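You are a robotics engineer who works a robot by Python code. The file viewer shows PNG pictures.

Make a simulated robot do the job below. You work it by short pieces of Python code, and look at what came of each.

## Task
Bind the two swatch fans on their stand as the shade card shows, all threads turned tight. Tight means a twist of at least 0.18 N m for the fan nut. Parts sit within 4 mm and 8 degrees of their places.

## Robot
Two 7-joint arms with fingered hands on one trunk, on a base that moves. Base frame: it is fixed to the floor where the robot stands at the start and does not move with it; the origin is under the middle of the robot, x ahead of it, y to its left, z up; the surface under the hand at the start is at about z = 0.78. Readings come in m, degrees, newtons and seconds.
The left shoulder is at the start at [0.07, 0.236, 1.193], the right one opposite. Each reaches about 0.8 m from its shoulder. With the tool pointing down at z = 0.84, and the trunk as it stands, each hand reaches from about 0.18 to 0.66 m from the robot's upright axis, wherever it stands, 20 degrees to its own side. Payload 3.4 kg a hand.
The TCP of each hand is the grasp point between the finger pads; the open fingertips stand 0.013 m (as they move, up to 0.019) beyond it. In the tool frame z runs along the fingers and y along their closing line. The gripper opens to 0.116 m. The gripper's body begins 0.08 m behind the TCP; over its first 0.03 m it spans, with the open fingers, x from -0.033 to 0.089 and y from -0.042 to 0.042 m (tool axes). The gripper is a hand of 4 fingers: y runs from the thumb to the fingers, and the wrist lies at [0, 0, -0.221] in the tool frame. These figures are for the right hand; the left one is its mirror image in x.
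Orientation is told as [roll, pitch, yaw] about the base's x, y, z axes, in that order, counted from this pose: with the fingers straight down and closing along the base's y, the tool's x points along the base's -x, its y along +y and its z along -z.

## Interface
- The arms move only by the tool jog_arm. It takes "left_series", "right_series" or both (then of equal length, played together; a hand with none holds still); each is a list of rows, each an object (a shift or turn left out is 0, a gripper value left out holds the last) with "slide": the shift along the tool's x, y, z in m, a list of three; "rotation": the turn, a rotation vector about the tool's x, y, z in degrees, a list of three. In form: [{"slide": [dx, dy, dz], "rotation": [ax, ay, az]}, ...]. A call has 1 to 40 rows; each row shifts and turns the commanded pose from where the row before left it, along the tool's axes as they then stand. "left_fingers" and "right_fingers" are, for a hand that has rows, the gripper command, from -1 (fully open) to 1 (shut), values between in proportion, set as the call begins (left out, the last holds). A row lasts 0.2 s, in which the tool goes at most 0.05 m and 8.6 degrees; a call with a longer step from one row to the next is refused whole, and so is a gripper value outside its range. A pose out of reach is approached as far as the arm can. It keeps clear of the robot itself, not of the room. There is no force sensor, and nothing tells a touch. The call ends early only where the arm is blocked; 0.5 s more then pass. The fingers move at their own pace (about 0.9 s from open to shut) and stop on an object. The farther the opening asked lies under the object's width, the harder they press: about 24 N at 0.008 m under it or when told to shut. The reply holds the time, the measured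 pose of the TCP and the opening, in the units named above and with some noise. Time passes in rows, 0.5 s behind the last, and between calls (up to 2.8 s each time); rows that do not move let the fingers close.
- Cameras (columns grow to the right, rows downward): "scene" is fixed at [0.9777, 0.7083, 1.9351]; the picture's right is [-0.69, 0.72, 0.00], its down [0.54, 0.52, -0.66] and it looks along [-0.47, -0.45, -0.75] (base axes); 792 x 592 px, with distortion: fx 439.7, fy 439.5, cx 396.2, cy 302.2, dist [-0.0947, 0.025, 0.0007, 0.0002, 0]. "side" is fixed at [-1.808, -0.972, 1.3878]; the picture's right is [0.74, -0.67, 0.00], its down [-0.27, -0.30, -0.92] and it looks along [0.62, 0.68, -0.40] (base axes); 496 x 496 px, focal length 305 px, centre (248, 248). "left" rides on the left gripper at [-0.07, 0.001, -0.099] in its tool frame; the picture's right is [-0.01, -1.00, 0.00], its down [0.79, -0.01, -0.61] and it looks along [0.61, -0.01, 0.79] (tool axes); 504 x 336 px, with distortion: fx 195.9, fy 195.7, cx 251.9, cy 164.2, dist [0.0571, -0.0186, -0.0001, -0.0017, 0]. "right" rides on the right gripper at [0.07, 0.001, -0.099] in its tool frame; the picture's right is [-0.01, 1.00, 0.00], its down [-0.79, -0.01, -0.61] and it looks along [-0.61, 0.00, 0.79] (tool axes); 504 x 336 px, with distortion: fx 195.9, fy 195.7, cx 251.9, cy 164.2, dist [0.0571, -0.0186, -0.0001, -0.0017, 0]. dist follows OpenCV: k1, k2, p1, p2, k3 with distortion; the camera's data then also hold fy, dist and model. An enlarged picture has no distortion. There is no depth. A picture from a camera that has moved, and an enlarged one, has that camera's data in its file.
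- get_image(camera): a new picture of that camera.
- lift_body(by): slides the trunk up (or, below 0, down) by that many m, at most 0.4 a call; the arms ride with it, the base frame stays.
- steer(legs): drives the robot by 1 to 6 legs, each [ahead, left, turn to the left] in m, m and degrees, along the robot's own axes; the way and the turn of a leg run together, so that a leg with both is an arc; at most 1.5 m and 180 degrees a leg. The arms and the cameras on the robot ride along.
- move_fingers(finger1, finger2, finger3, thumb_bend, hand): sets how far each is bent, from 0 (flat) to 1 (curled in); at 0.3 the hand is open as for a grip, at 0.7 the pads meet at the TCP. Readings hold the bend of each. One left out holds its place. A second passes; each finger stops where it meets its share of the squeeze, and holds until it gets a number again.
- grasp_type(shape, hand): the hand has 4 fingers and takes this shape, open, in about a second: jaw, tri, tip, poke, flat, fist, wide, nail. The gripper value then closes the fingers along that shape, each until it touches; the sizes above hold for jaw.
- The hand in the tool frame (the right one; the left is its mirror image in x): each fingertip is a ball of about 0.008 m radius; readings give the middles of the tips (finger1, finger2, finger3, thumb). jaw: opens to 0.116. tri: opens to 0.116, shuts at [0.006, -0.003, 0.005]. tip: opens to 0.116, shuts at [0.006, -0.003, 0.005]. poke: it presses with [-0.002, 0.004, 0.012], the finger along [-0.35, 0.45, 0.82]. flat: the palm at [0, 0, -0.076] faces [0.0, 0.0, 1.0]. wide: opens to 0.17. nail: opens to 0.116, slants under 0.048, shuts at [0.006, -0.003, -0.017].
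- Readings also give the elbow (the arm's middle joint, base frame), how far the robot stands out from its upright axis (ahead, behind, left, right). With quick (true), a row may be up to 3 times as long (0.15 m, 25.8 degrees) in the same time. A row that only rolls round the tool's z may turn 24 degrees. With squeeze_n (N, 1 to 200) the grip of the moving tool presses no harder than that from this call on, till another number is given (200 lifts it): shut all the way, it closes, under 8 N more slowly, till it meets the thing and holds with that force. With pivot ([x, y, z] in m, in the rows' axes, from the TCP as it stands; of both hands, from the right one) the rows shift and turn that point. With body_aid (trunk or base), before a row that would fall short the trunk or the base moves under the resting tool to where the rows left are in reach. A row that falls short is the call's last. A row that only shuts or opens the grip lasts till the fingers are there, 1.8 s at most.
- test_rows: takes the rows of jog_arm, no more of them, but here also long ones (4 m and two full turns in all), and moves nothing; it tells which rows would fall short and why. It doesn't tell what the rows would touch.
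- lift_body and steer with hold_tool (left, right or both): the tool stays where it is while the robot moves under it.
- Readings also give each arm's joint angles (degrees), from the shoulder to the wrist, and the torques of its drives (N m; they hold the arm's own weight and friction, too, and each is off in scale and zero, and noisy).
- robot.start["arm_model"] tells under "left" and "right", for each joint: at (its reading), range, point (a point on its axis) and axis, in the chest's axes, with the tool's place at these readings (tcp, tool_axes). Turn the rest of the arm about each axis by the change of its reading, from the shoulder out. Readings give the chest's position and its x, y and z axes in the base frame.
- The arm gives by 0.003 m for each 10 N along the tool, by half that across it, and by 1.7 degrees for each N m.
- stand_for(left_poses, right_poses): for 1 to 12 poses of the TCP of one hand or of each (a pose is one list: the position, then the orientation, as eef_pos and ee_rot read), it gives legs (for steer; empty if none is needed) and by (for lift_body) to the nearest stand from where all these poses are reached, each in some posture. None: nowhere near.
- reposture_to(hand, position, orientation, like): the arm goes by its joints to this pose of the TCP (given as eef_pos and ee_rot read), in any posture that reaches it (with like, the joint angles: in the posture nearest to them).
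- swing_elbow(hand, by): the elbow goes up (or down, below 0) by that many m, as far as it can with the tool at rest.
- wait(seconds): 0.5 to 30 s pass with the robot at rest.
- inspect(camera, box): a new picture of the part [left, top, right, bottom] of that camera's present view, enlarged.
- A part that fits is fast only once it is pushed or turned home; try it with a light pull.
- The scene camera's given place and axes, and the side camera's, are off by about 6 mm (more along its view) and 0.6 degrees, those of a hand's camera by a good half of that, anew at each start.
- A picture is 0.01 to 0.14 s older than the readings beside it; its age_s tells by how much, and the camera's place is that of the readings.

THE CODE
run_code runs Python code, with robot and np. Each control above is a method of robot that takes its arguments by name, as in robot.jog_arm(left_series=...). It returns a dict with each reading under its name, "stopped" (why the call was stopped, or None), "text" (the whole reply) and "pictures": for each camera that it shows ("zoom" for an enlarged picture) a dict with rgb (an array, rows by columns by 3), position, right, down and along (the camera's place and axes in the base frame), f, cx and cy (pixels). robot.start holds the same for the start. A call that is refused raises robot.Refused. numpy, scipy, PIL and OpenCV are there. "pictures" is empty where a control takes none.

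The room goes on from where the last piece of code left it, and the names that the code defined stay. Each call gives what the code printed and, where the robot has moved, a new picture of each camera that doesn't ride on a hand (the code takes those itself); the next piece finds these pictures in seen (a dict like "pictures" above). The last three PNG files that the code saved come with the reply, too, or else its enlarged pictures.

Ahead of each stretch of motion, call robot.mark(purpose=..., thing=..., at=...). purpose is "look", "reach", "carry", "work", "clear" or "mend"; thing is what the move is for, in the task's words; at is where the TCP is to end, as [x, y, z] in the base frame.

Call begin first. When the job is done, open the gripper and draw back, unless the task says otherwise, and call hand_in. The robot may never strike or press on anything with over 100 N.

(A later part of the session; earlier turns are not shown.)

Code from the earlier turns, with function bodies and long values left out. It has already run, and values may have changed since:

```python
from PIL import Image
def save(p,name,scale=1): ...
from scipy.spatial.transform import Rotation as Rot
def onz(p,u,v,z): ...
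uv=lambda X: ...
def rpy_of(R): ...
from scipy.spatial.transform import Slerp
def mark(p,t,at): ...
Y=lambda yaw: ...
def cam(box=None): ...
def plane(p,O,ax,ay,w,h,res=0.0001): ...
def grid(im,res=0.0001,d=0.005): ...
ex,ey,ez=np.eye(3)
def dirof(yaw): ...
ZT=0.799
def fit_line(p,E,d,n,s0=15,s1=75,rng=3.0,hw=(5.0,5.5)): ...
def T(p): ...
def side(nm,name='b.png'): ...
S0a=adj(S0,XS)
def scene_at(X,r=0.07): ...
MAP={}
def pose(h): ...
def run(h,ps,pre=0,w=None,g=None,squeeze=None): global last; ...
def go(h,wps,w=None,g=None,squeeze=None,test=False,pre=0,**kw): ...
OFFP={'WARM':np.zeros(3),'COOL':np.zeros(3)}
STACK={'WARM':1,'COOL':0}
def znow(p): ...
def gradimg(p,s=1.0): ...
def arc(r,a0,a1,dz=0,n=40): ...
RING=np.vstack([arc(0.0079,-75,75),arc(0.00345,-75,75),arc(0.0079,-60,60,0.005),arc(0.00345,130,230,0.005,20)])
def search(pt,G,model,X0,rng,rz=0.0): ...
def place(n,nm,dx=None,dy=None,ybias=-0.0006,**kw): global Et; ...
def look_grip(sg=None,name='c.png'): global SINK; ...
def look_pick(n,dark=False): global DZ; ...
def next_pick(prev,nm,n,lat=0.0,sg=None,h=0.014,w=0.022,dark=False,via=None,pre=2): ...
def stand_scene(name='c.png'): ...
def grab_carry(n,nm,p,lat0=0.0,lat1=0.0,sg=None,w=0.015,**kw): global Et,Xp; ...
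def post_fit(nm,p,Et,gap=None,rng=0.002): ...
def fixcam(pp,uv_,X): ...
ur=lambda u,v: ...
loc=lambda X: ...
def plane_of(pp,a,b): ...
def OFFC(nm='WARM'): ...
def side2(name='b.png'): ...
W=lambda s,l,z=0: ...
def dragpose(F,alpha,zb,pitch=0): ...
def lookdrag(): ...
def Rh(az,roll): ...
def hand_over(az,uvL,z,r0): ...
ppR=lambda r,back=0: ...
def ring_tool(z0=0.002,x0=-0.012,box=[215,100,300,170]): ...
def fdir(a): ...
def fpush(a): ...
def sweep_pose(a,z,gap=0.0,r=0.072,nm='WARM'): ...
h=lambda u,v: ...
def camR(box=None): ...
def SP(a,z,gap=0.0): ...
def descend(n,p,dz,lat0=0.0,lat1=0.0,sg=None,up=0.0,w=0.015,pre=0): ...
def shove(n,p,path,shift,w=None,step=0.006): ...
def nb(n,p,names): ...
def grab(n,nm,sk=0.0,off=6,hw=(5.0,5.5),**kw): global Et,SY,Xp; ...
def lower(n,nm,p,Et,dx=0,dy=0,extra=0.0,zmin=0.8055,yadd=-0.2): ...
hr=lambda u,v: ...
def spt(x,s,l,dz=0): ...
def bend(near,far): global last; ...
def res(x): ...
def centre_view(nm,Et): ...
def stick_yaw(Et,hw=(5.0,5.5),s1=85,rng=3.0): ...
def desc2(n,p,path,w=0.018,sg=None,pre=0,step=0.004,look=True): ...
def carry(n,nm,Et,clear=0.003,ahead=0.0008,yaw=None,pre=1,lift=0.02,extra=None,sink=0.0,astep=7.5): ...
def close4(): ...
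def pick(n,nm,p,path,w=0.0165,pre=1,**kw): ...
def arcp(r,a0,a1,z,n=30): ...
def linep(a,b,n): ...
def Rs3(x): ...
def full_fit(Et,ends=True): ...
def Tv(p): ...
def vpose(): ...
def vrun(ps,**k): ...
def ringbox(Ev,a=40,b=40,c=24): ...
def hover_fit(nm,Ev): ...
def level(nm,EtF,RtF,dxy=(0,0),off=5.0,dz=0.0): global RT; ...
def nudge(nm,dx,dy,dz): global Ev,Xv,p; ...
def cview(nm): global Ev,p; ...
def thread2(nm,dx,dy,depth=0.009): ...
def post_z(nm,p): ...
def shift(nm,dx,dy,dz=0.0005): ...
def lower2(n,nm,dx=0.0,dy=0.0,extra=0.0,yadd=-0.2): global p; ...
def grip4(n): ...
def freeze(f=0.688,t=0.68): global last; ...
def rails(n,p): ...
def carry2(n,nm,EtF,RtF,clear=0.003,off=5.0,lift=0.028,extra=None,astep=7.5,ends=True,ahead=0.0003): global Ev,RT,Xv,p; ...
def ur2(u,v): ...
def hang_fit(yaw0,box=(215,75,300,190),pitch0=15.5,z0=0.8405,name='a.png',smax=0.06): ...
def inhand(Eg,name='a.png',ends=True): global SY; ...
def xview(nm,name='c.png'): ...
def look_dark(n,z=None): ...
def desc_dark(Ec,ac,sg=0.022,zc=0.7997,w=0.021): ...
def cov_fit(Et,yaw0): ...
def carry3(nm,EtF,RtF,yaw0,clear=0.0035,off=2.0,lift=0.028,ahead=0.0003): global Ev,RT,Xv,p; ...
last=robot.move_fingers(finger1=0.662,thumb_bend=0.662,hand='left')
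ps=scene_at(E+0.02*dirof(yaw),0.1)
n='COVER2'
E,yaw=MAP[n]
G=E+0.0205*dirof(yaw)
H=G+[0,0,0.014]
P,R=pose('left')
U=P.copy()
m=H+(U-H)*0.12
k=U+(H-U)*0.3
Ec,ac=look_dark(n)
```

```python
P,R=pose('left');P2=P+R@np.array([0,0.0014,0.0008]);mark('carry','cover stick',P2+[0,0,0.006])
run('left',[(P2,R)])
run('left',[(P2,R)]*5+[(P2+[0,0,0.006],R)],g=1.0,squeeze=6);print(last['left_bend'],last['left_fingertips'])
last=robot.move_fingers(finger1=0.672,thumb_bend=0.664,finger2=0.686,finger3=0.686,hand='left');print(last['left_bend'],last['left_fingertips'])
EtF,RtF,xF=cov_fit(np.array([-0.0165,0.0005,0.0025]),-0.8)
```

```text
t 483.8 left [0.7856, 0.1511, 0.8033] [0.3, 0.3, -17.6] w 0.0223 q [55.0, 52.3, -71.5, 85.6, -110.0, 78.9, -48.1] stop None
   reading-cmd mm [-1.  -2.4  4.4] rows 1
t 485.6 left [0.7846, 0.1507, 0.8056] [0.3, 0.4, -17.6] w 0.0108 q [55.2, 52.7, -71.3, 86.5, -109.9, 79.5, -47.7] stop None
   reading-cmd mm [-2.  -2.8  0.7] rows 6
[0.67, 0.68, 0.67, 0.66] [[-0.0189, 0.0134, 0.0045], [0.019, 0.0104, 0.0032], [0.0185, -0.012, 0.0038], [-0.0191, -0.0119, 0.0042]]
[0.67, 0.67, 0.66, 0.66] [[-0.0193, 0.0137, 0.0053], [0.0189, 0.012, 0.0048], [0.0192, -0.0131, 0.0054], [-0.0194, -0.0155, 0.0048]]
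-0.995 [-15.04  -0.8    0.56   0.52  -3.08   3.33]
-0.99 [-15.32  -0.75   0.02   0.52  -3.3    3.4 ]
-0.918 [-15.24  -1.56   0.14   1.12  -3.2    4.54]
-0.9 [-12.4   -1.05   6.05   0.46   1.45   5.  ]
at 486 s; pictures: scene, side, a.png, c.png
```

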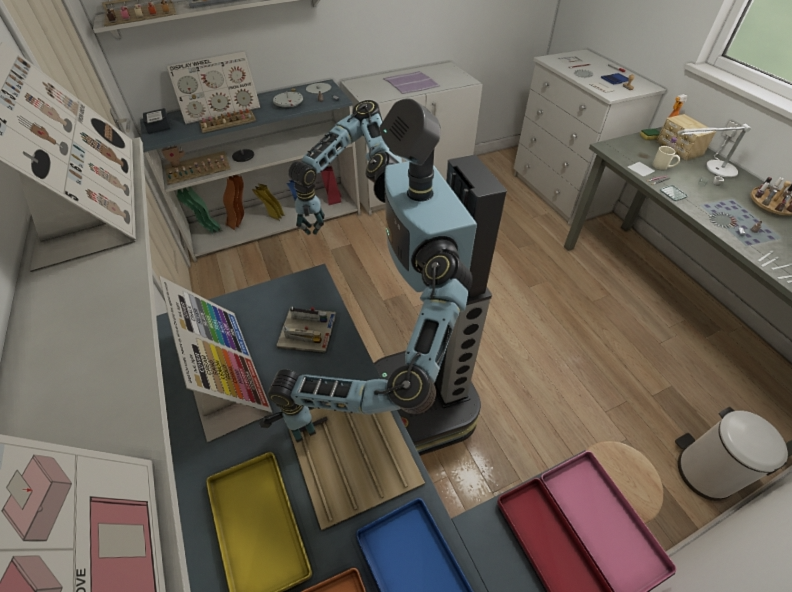

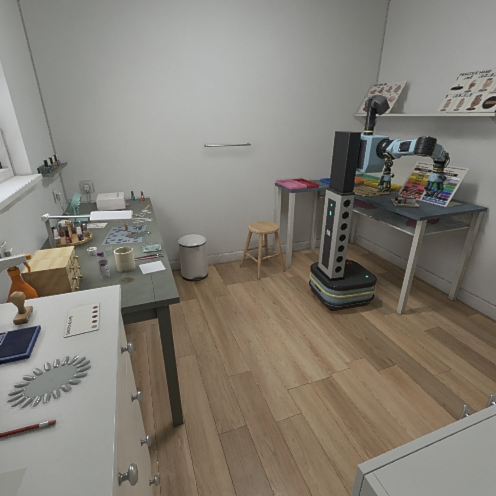

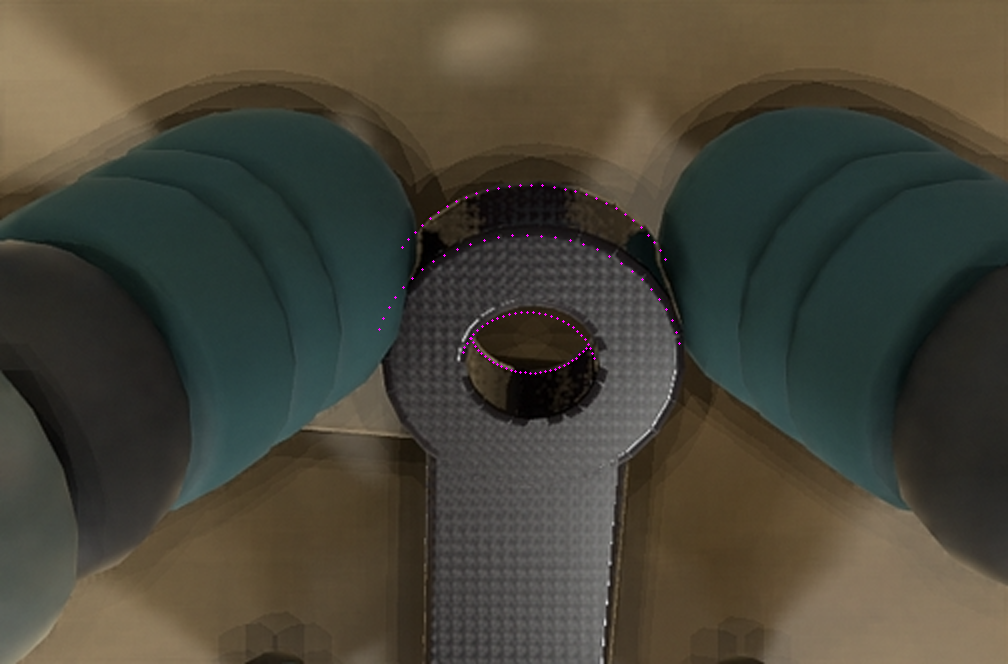

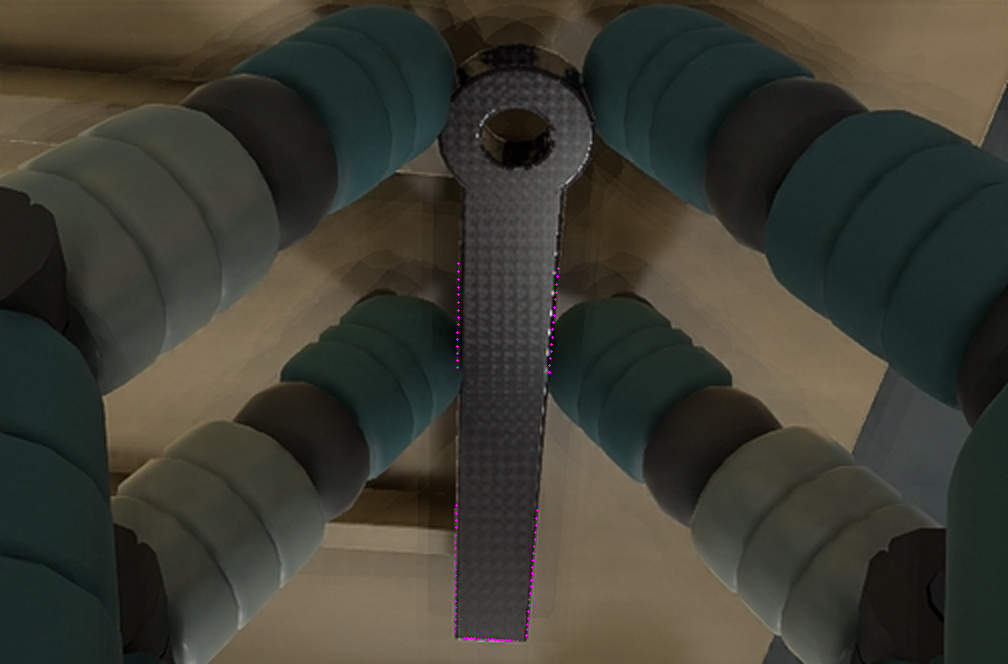

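```python
P,R=pose('left');A=P+R@np.array([-0.0125,0.003,0]);B=A.copy();B[2]=0.8008
mark('mend','cover stick',B)
go('left',[(A,R),(B,R)],step=0.006,acc=0.005,rnd=0.001)
C=B+R@np.array([0.0105,-0.0005,0]);C[2]=0.7995
go('left',[(C+[0,0,0.0012],R),(C,R)],w=0.022,pre=2,step=0.006,acc=0.005,rnd=0.0005,squeeze=12)
p1=cam([228,88,288,136]);Et,s=search(T(p1),gradimg(p1),RING,np.array([-0.025,0,0.0025]),0.004,rz=0.002)
pt=T(cam([165,75,350,200]));Image.fromarray(grid(plane(pt,np.array([0.0,0,0.005]),-ey,-ex,0.09,0.075,0.00015),0.00015,0.005)).save('c.png');save(cam([205,75,310,230]),'a.png',1.5)
print('eye',Et*1000,round(s,2),'z',znow(p1),last['left_fingertips'],last['left_joint torques'])
```

```text
t 487.8 left [0.7983, 0.1501, 0.8018] [0.2, 0.2, -17.6] w 0.0128 q [55.9, 50.8, -71.2, 82.1, -109.7, 79.2, -50.2] stop None
   reading-cmd mm [-1.1 -2.6  1. ] rows 4
t 490.0 left [0.7888, 0.1529, 0.8016] [0.2, 0.3, -17.5] w 0.0224 q [55.0, 52.5, -71.3, 85.3, -110.0, 78.8, -48.6] stop None
   reading-cmd mm [-0.4 -2.4  2.1] rows 5
eye [-21.0162  -2.0111   2.9   ] 0.36 z 0.801117628174857 [[-0.0195, 0.0188, 0.0042], [0.0194, 0.0205, 0.0037], [0.0193, -0.0191, 0.0044], [-0.018, -0.0181, 0.0048]] [8.3, 2.82, 3.71, 1.37, 0.3, 0.01, 0.0]
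at 490 s; pictures: scene, side, c.png, a.png
```

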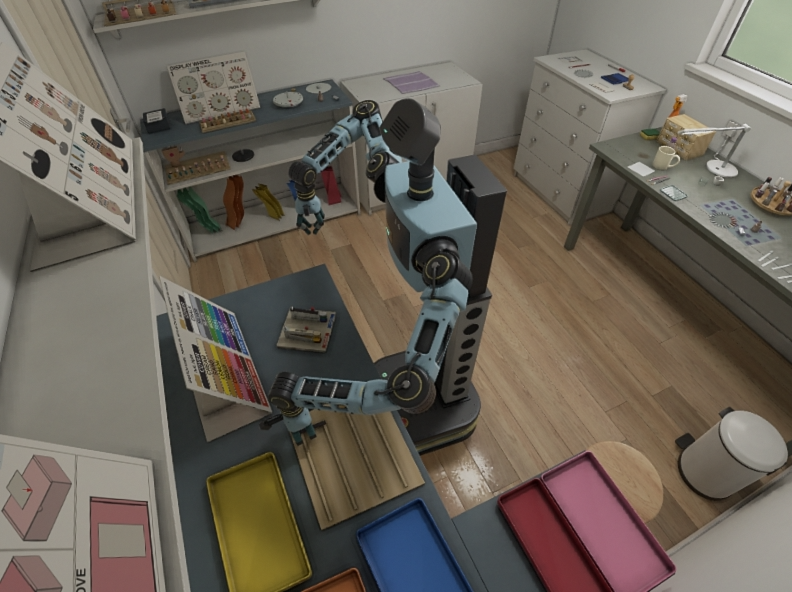

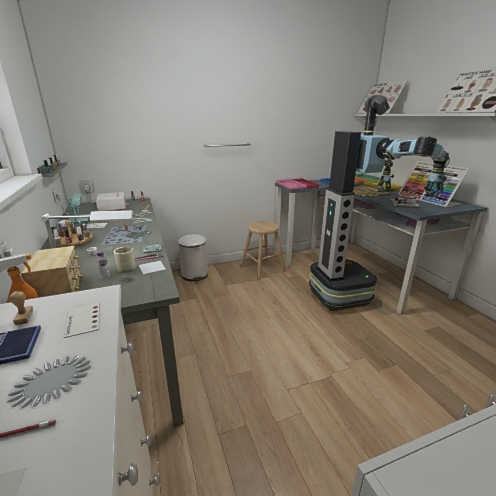

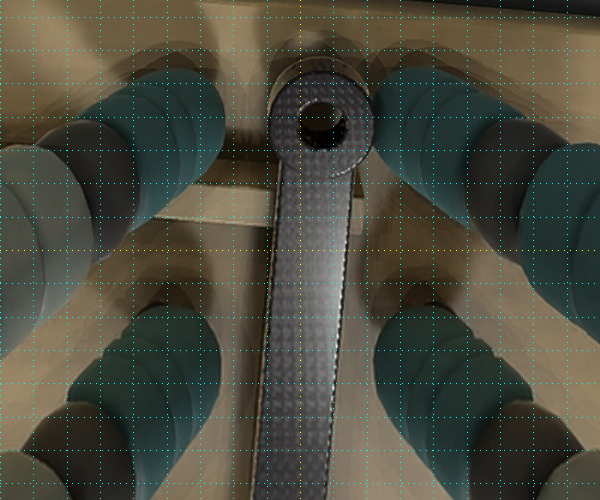

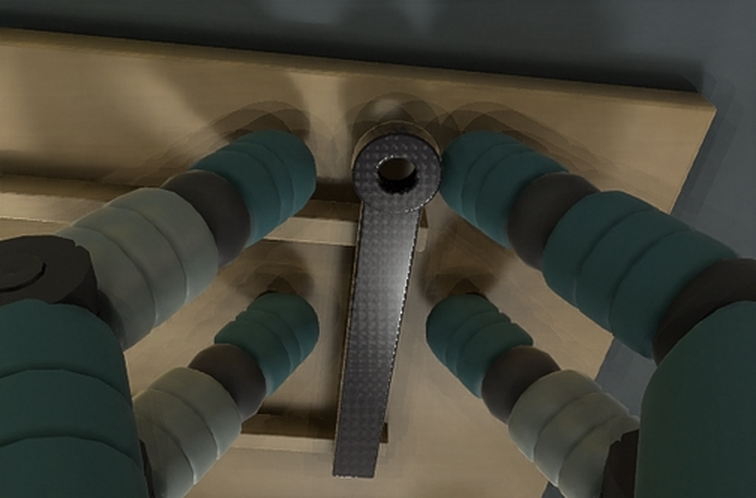

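```python
p1=cam([228,88,292,136]);Et,s=search(T(p1),gradimg(p1),RING,np.array([-0.0202,-0.0033,0.0025]),0.002,rz=0.001)
o,a,sc=fit_line(T(cam([205,75,310,230])),Et,ex,-ez,s0=14,s1=80,hw=(5.5,),rng=7.0);print(Et*1000,s,np.degrees(a),o,sc)
P,R=pose('left');Rg=Y(rpy_of(R)[2]+np.degrees(a)*0.8);G=P+R@np.r_[Et[:2],0]-Rg@np.array([-0.0225,0,0]);G[2]=0.7995;print(rpy_of(Rg),(G-P)*1000)
assert -6<np.degrees(a)<-2
mark('reach','cover stick',G)
run('left',[(G+[0,0,0.0015],Rg),(G,Rg)])
p1=cam([228,88,292,136]);Et,s=search(T(p1),gradimg(p1),RING,np.array([-0.0225,0,0.0025]),0.003,rz=0.001)
pt=T(cam([165,75,350,200]));Image.fromarray(grid(plane(pt,np.array([0.0,0,0.005]),-ey,-ex,0.09,0.075,0.00015),0.00015,0.005)).save('c.png')
print('eye',Et*1000,round(s,2),'z',znow(p1),last['left_fingertips'],last['left_joint torques'])
```

```text
[-20.6587  -3.0487   1.2   ] 0.5915907499307818 -4.583662361046569 -0.0006800000000000226 0.7862172071506563
[  0.       0.     -20.7584] [-2.189 -1.011  0.   ]
t 490.9 left [0.7856, 0.1521, 0.8018] [0.0, 0.1, -20.9] w 0.0223 q [54.9, 52.9, -71.6, 86.2, -110.0, 78.5, -51.3] stop None
   reading-cmd mm [-1.4 -2.2  2.3] rows 2
eye [-22.6452   0.2352   1.8   ] 0.57 z 0.8006267548028799 [[-0.0195, 0.0188, 0.0042], [0.0188, 0.0193, 0.0048], [0.0193, -0.0191, 0.0044], [-0.0182, -0.0191, 0.0048]] [8.04, 2.28, 3.63, 0.66, 0.17, 0.12, -0.03]
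at 491 s; pictures: scene, side, c.png
```

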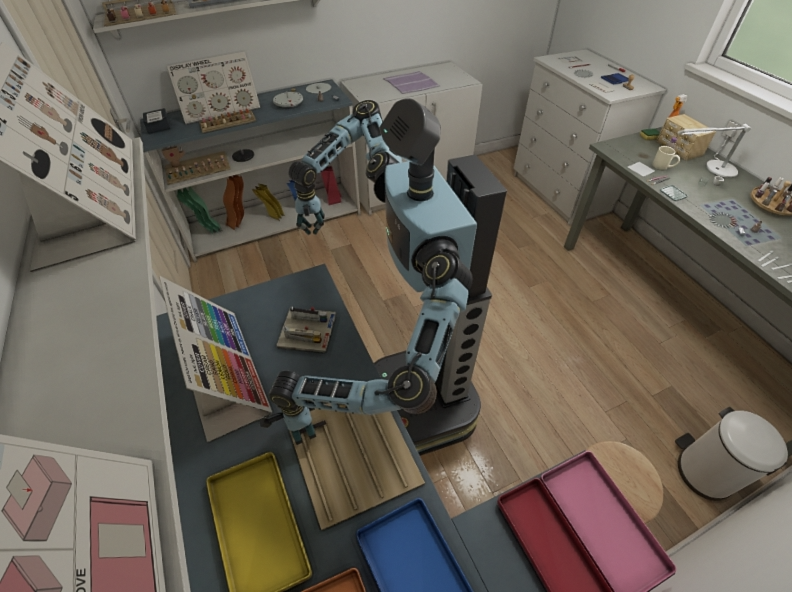

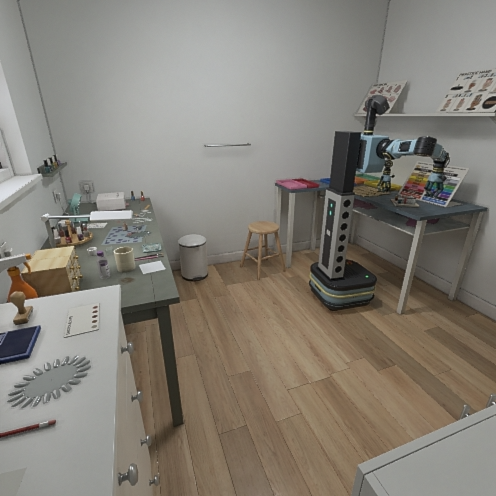

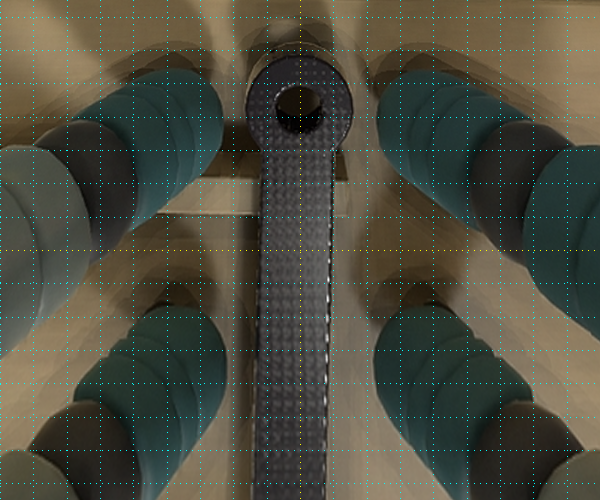

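```python
P,R=pose('left');mark('carry','cover stick',P+[0,0,0.007])
run('left',[(P,R)]*5+[(P+[0,0,0.007],R)],g=1.0,squeeze=6);print(last['left_fingertips']);freeze(0.688,0.675)
EtF,RtF,xF=cov_fit(np.array([-0.0235,0.0012,0.0025]),-1.8)
```

```text
t 493.1 left [0.7859, 0.1526, 0.8068] [0.2, 0.2, -21.0] w 0.0088 q [55.3, 53.2, -71.4, 86.9, -109.7, 79.3, -51.1] stop None
   reading-cmd mm [-1.1 -1.7  0.3] rows 6
[[-0.0188, 0.0126, 0.0042], [0.0193, 0.0109, 0.0054], [0.0187, -0.0118, 0.005], [-0.019, -0.0118, 0.0051]]
[0.66, 0.67, 0.67, 0.66] [[-0.0188, 0.0142, 0.005], [0.0197, 0.0123, 0.0049], [0.0191, -0.013, 0.0049], [-0.0199, -0.0135, 0.005]] 0.0119
-1.014 [-23.25   0.86   2.07  -1.19  -2.47   3.42]
-1.014 [-23.27   0.86   2.04  -1.18  -2.49   3.43]
-1.014 [-23.24   0.86   2.1   -1.19  -2.46   3.42]
-1.014 [-23.29   0.86   1.98  -1.18  -2.51   3.44]
at 494 s; pictures: scene, side, a.png, c.png
```

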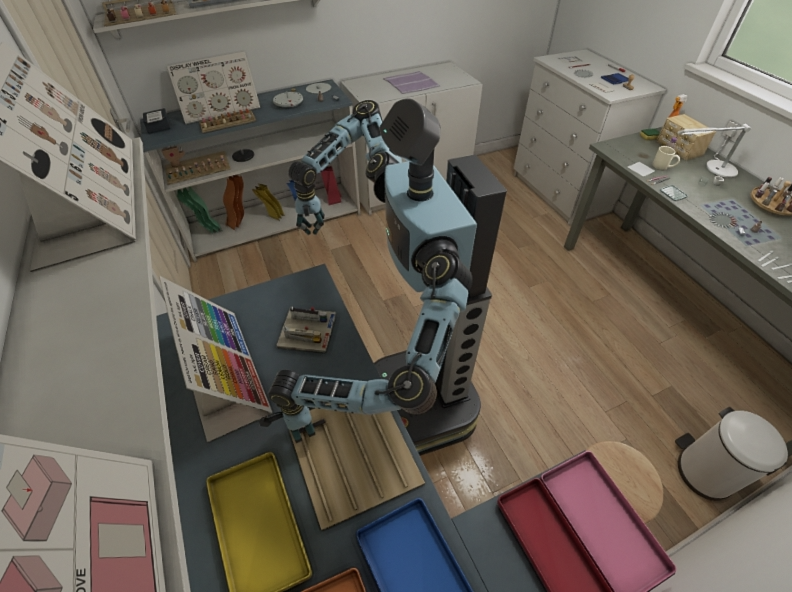

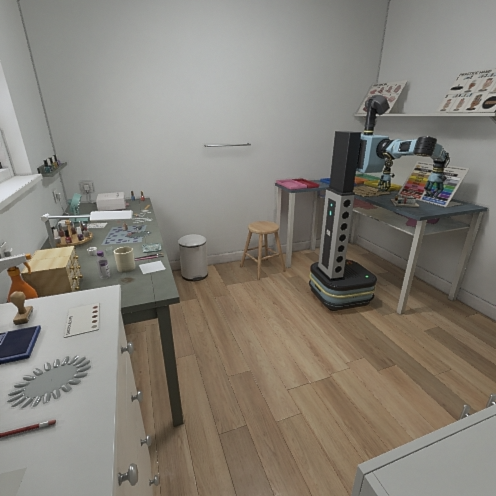

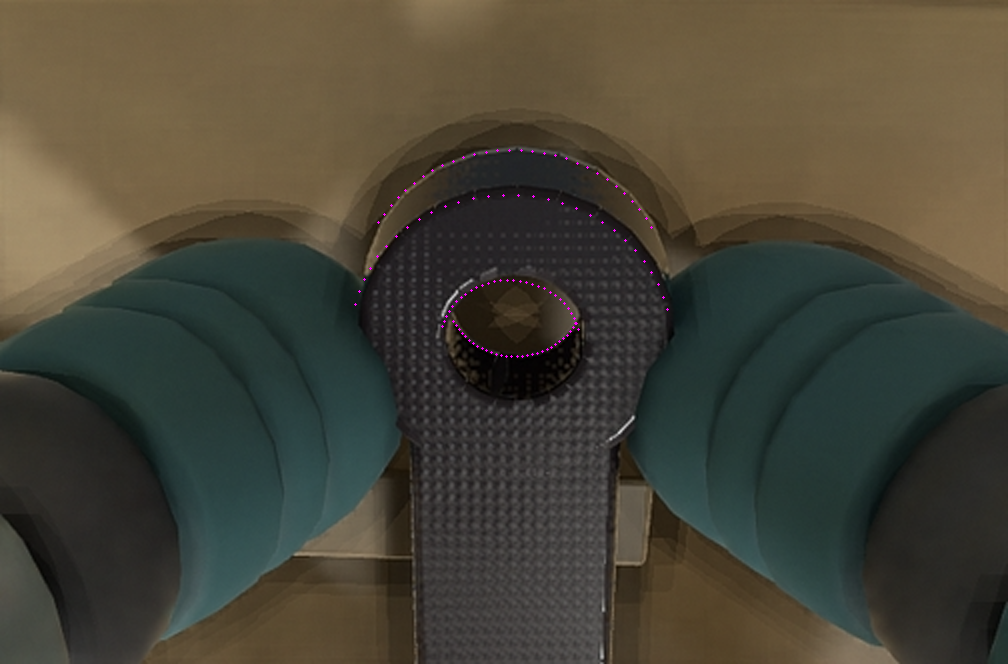

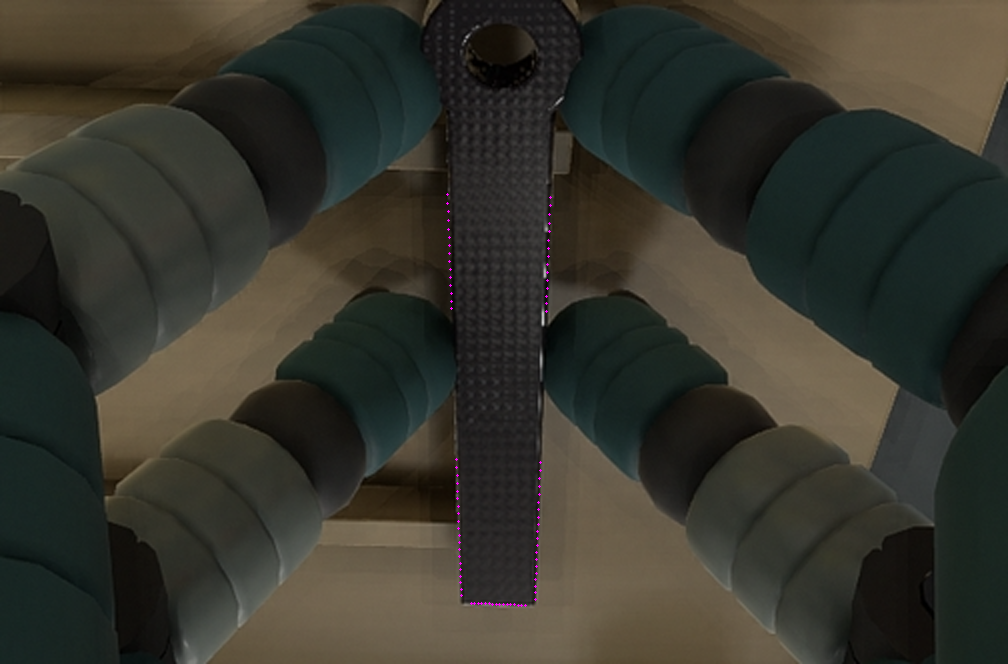

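```python
nm='WARM';OFFP[nm][:2]=[0.0006,0.0028]
RtF=Rot.from_euler('zyx',[-1.2,-2.0,2.0],degrees=True).as_matrix()
EtF,RtF=carry3(nm,EtF,RtF,-1.3,off=1.5,ahead=0.0)
```

```text
t 498.0 left [0.6003, -0.1184, 0.8598] [1.8, 2.3, -55.7] w 0.0118 q [66.0, 7.5, -79.9, 78.8, -114.7, 94.3, -49.4] stop None
   reading-cmd mm [-1.7 -0.4  0.4] rows 15
-1.02 [-23.68   0.68   2.74  -0.94  -2.16   1.24]
-1.019 [-23.85   0.69   2.35  -0.94  -2.33   1.19]
-1.018 [-23.63   0.68   2.85  -1.1   -2.12   1.16]
-1.018 [-23.58   0.67   2.97  -1.1   -2.07   1.2 ]
ring [-23.6385   0.3619   3.6161] delta [ 2.71 -0.53] gap 1.5 0.56 0.48 stick rpy [  0.5615   0.129  -54.777 ] [[-0.0188, 0.0142, 0.005], [0.0197, 0.0123, 0.0049], [0.0191, -0.013, 0.0049], [-0.0199, -0.0135, 0.005]]
cmd offset [0.7525 2.3271 7.8135] OFFP [0.6 2.8 0. ]
at 498 s; pictures: scene, side, c.png, a.png, b.png
```

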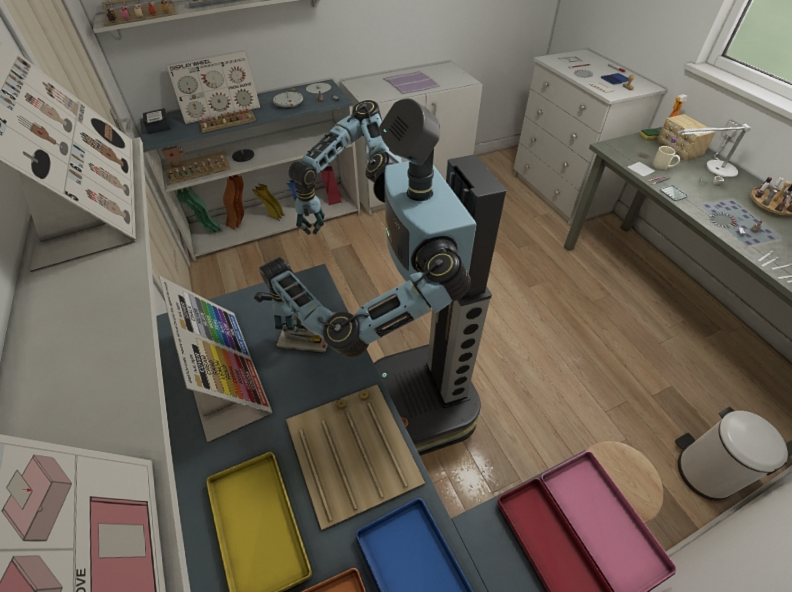

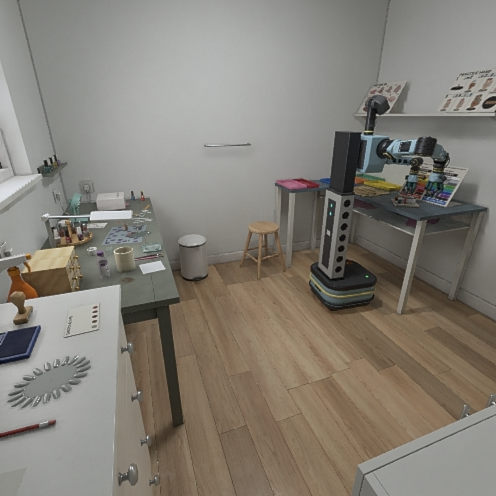

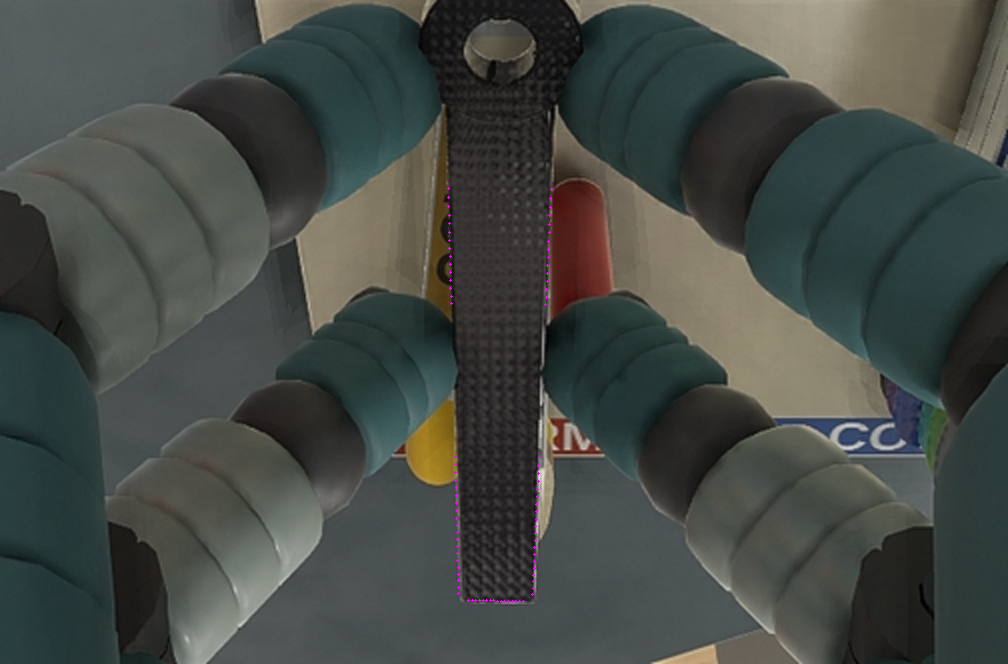

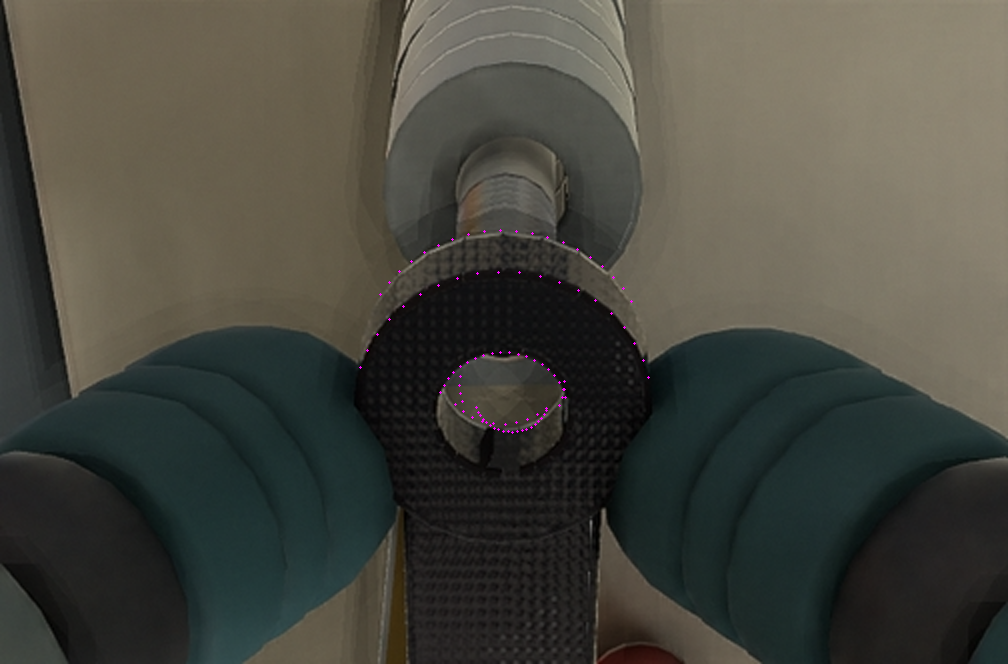

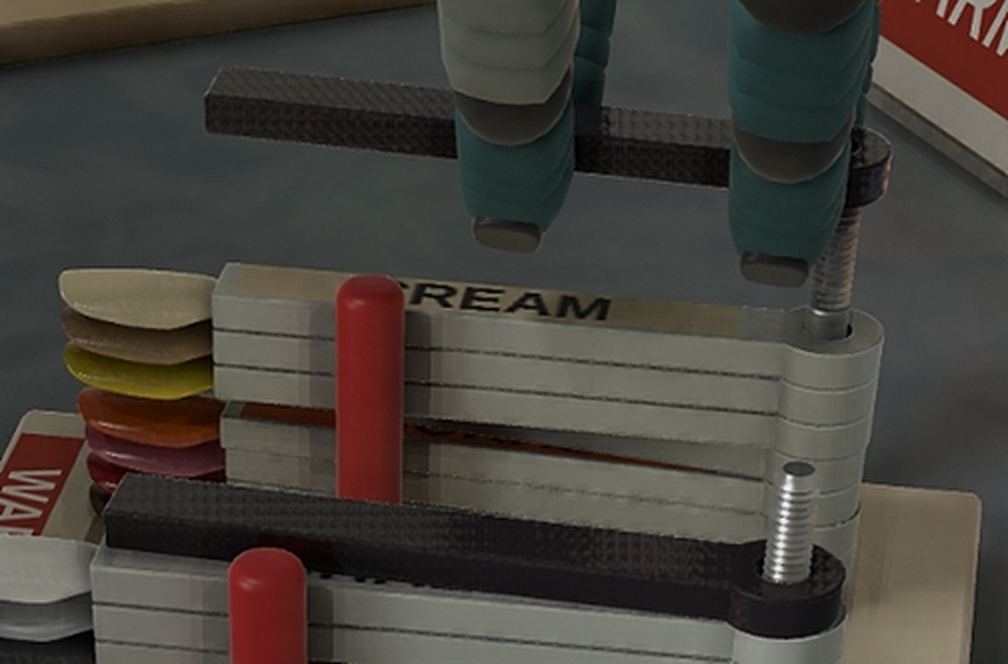

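```python
nudge(nm,-0.0023,0.0001,0.0006)
```

```text
t 498.7 left [0.6017, -0.1195, 0.86] [1.8, 2.3, -55.7] w 0.0118 q [66.0, 6.9, -79.9, 77.8, -114.7, 94.1, -49.8] stop None
   reading-cmd mm [-1.7  0.4  1.2] rows 2
ring [-23.6285   0.3719   3.6161] delta [0.61 0.52] gap 1.0 0.5 0.67 stick rpy [  0.5615   0.129  -54.777 ] [[-0.0188, 0.0142, 0.005], [0.0197, 0.0123, 0.0049], [0.0191, -0.013, 0.0049], [-0.0199, -0.0135, 0.005]]
at 499 s; pictures: scene, side, a.png, b.png
```

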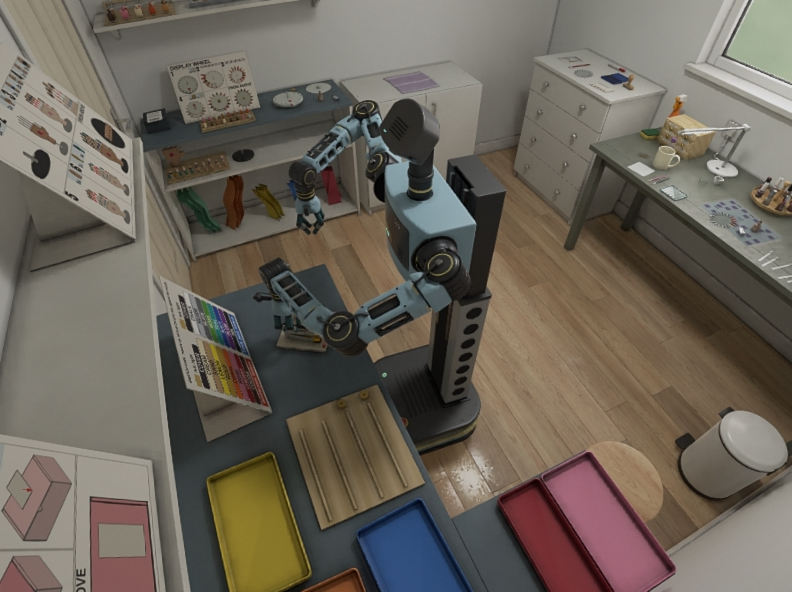

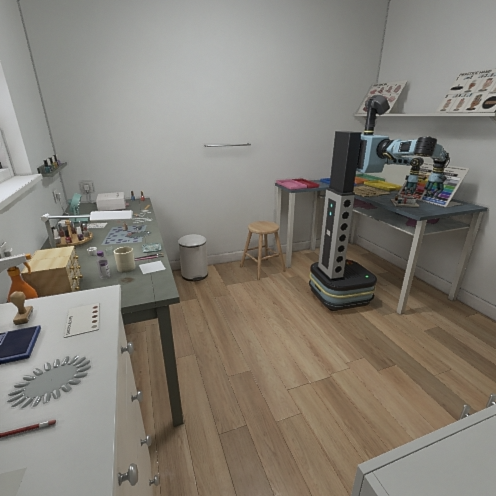

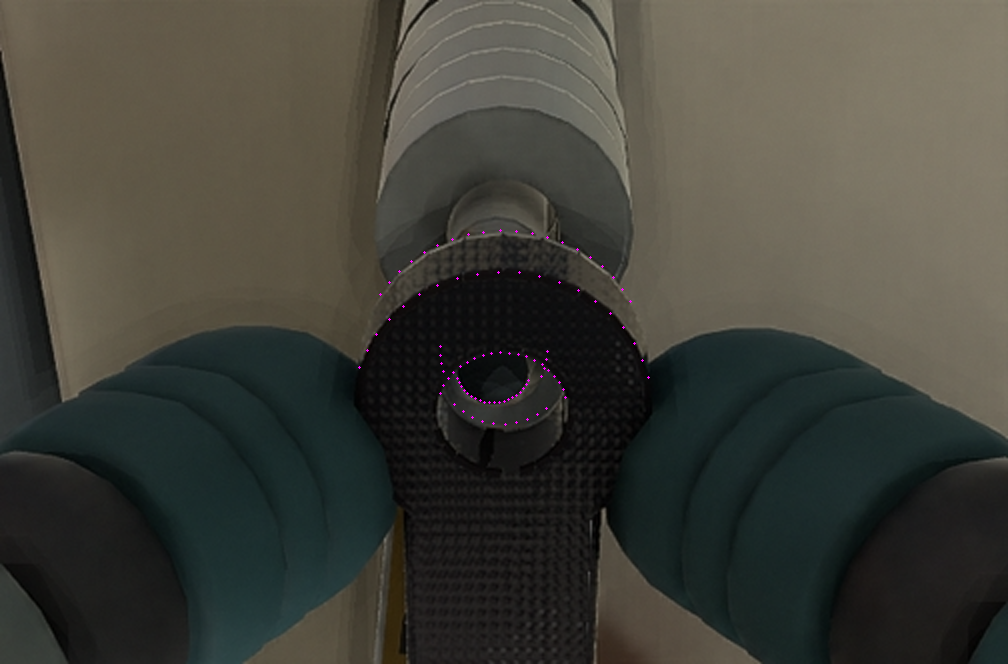

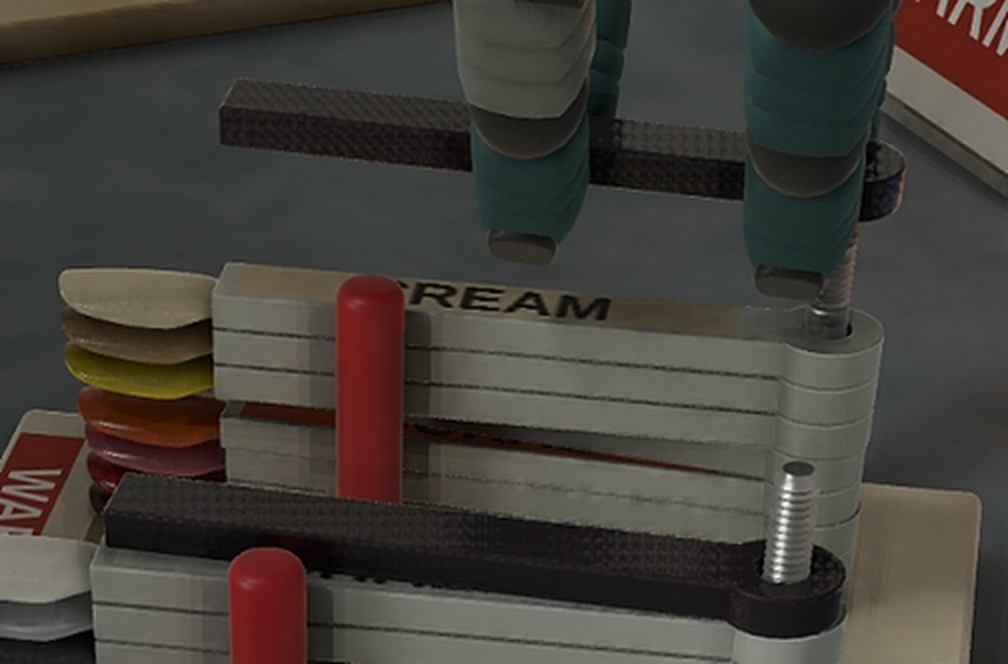

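```python
d=thread2(nm,0.0001,0.0004,depth=0.0055)
```

```text
t 500.1 left [0.601, -0.1199, 0.8529] [1.8, 2.3, -55.7] w 0.0116 q [65.6, 6.7, -80.4, 77.0, -115.1, 93.2, -50.2] stop None
   reading-cmd mm [-2.7 -0.4  0.6] rows 5
ring moved [0.31 0.12] post-ring [ 1.27  0.14 -0.47] 0.64 0.71 [[-0.0188, 0.0142, 0.005], [0.0197, 0.0123, 0.0049], [0.0191, -0.013, 0.0049], [-0.0199, -0.0135, 0.005]]
at 500 s; pictures: scene, side, a.png, b.png
```

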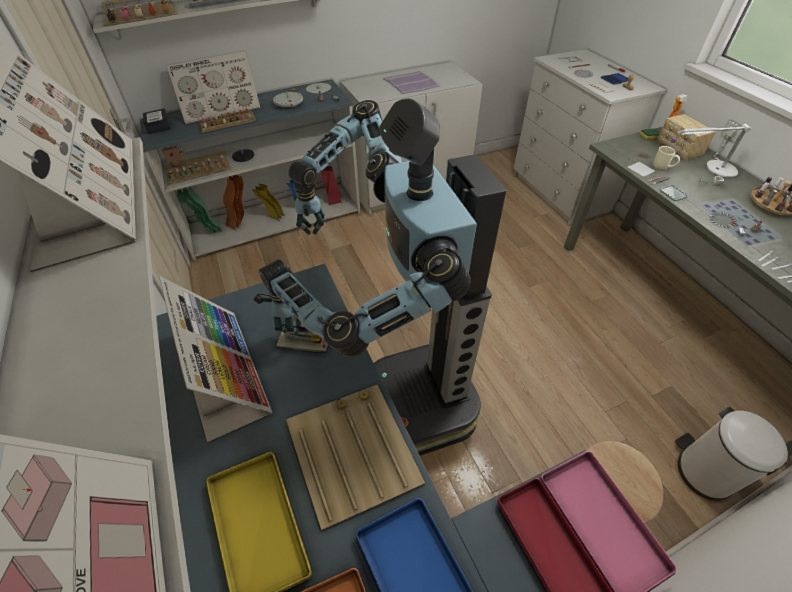

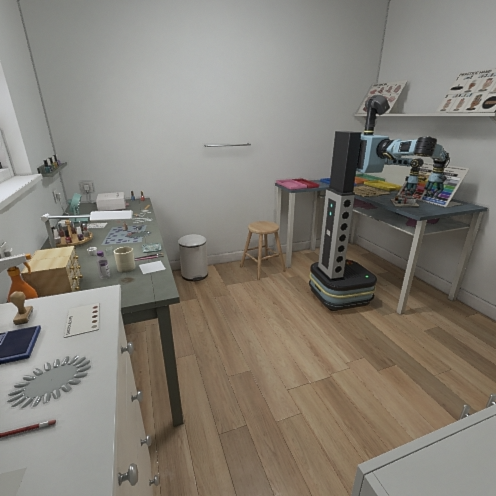

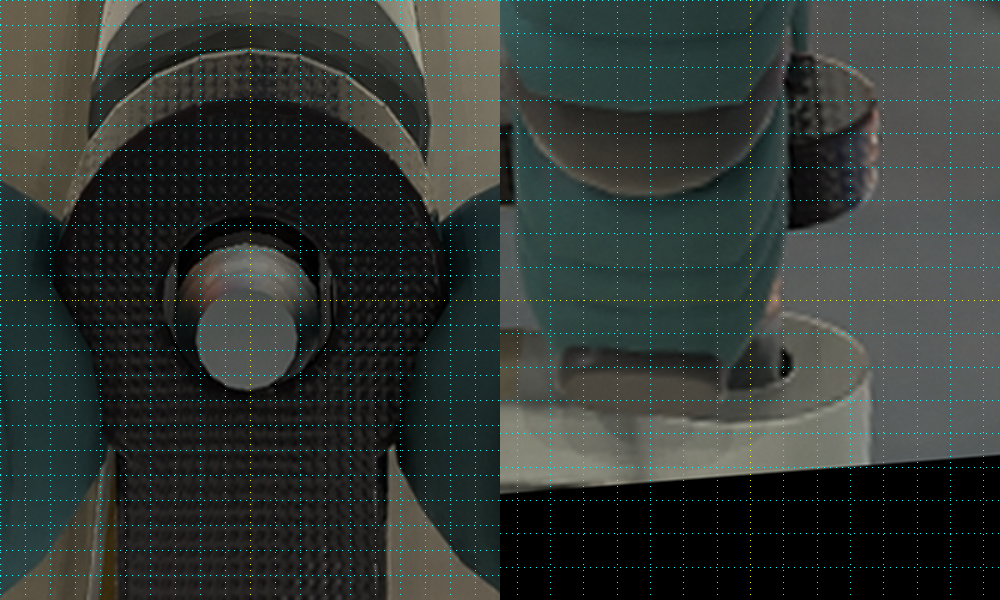

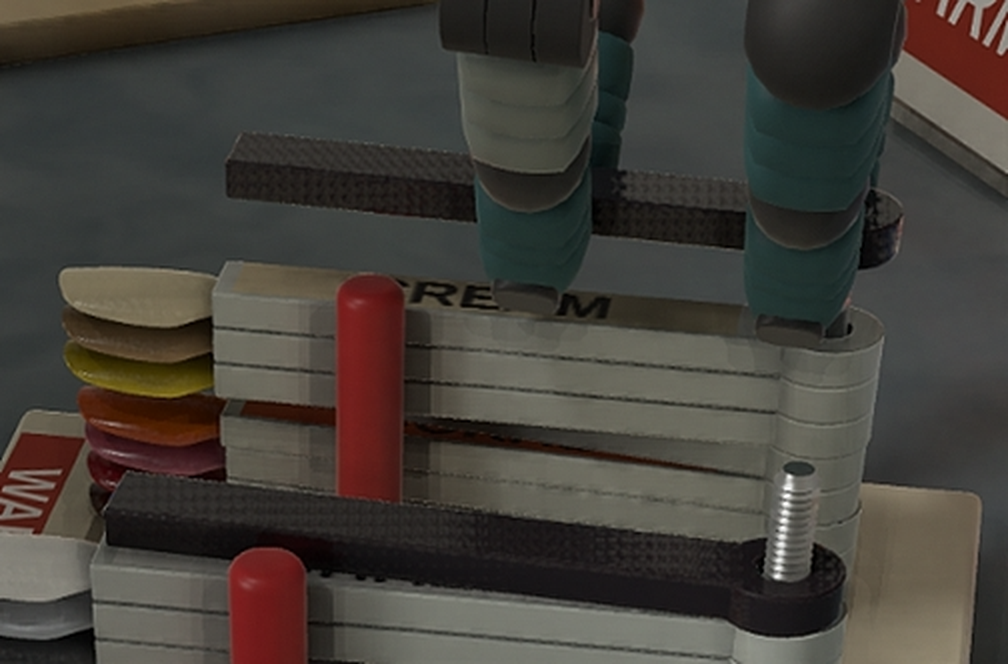

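```python
P,R=vpose();Q=P+R@np.array([0.0007,0.0001,0])
mark('carry','cover stick',Q-[0,0,0.0092])
vrun([(Q-[0,0,z],R) for z in(0.001,0.003,0.005,0.007,0.0085,0.0092)])
side(nm);p=cam([200,70,320,190]);save(p,'a.png',1.5);print(last['left_fingertips'],last['left_joint torques'])
```

```text
t 501.4 left [0.6003, -0.1206, 0.8443] [1.8, 2.3, -55.7] w 0.0115 q [65.0, 6.5, -81.0, 76.2, -115.6, 92.3, -50.4] stop None
   reading-cmd mm [-3.1 -1.7  1.2] rows 6
[[-0.0188, 0.0142, 0.005], [0.0197, 0.0123, 0.0049], [0.0191, -0.013, 0.0049], [-0.0182, -0.0132, 0.0044]] [11.94, -2.79, 4.55, 1.71, -0.04, -0.13, 0.04]
at 501 s; pictures: scene, side, b.png, a.png
```

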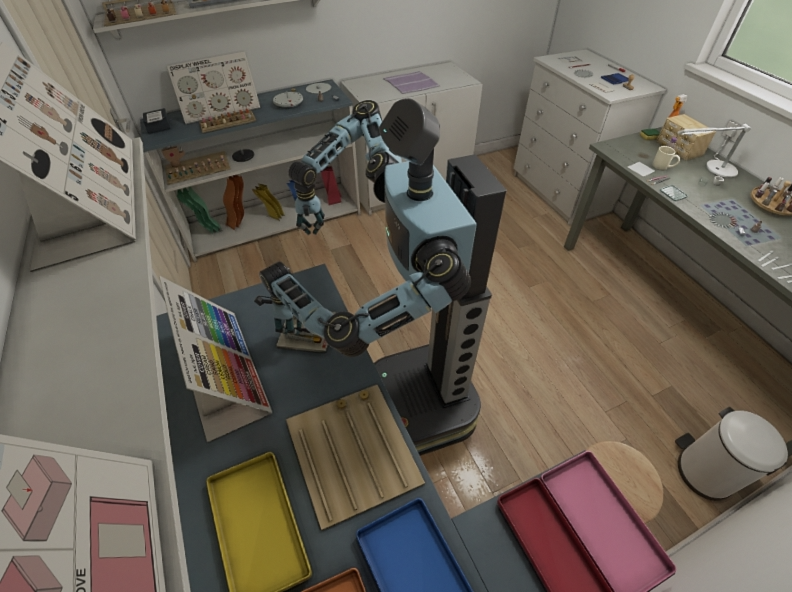

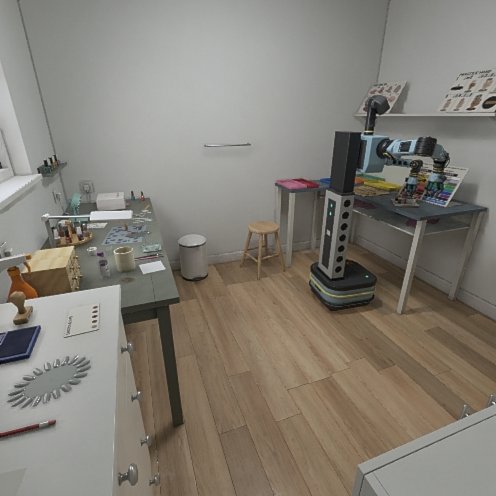

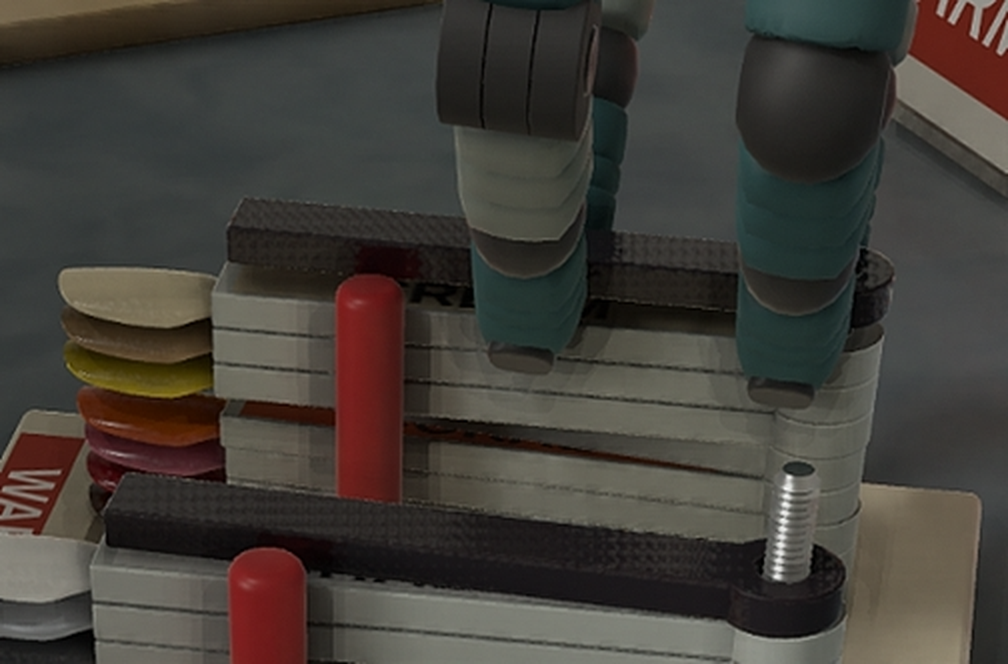

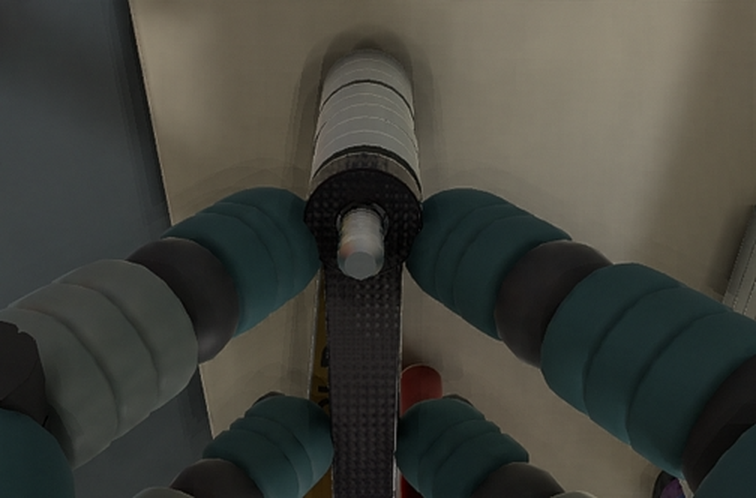

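```python
P,R=vpose();Q=P+R@np.array([0.0004,0.0002,0])
vrun([(Q-[0,0,z],R) for z in(0.0006,0.0015,0.0022)])
side(nm);p=cam([200,70,320,190]);save(p,'a.png',1.5);print(last['left_fingertips'],last['left_joint torques'])
```

```text
t 502.2 left [0.6014, -0.12, 0.8426] [1.8, 2.3, -55.7] w 0.0109 q [64.8, 6.7, -81.1, 76.4, -115.7, 92.1, -50.4] stop None
   reading-cmd mm [-1.9 -1.5  1.7] rows 3
[[-0.0188, 0.0142, 0.005], [0.0197, 0.0123, 0.0049], [0.019, -0.0117, 0.0055], [-0.0195, -0.0126, 0.0044]] [12.17, -2.21, 4.68, 1.38, -0.11, -0.07, -0.02]
at 504 s; pictures: scene, side, b.png, a.png
```

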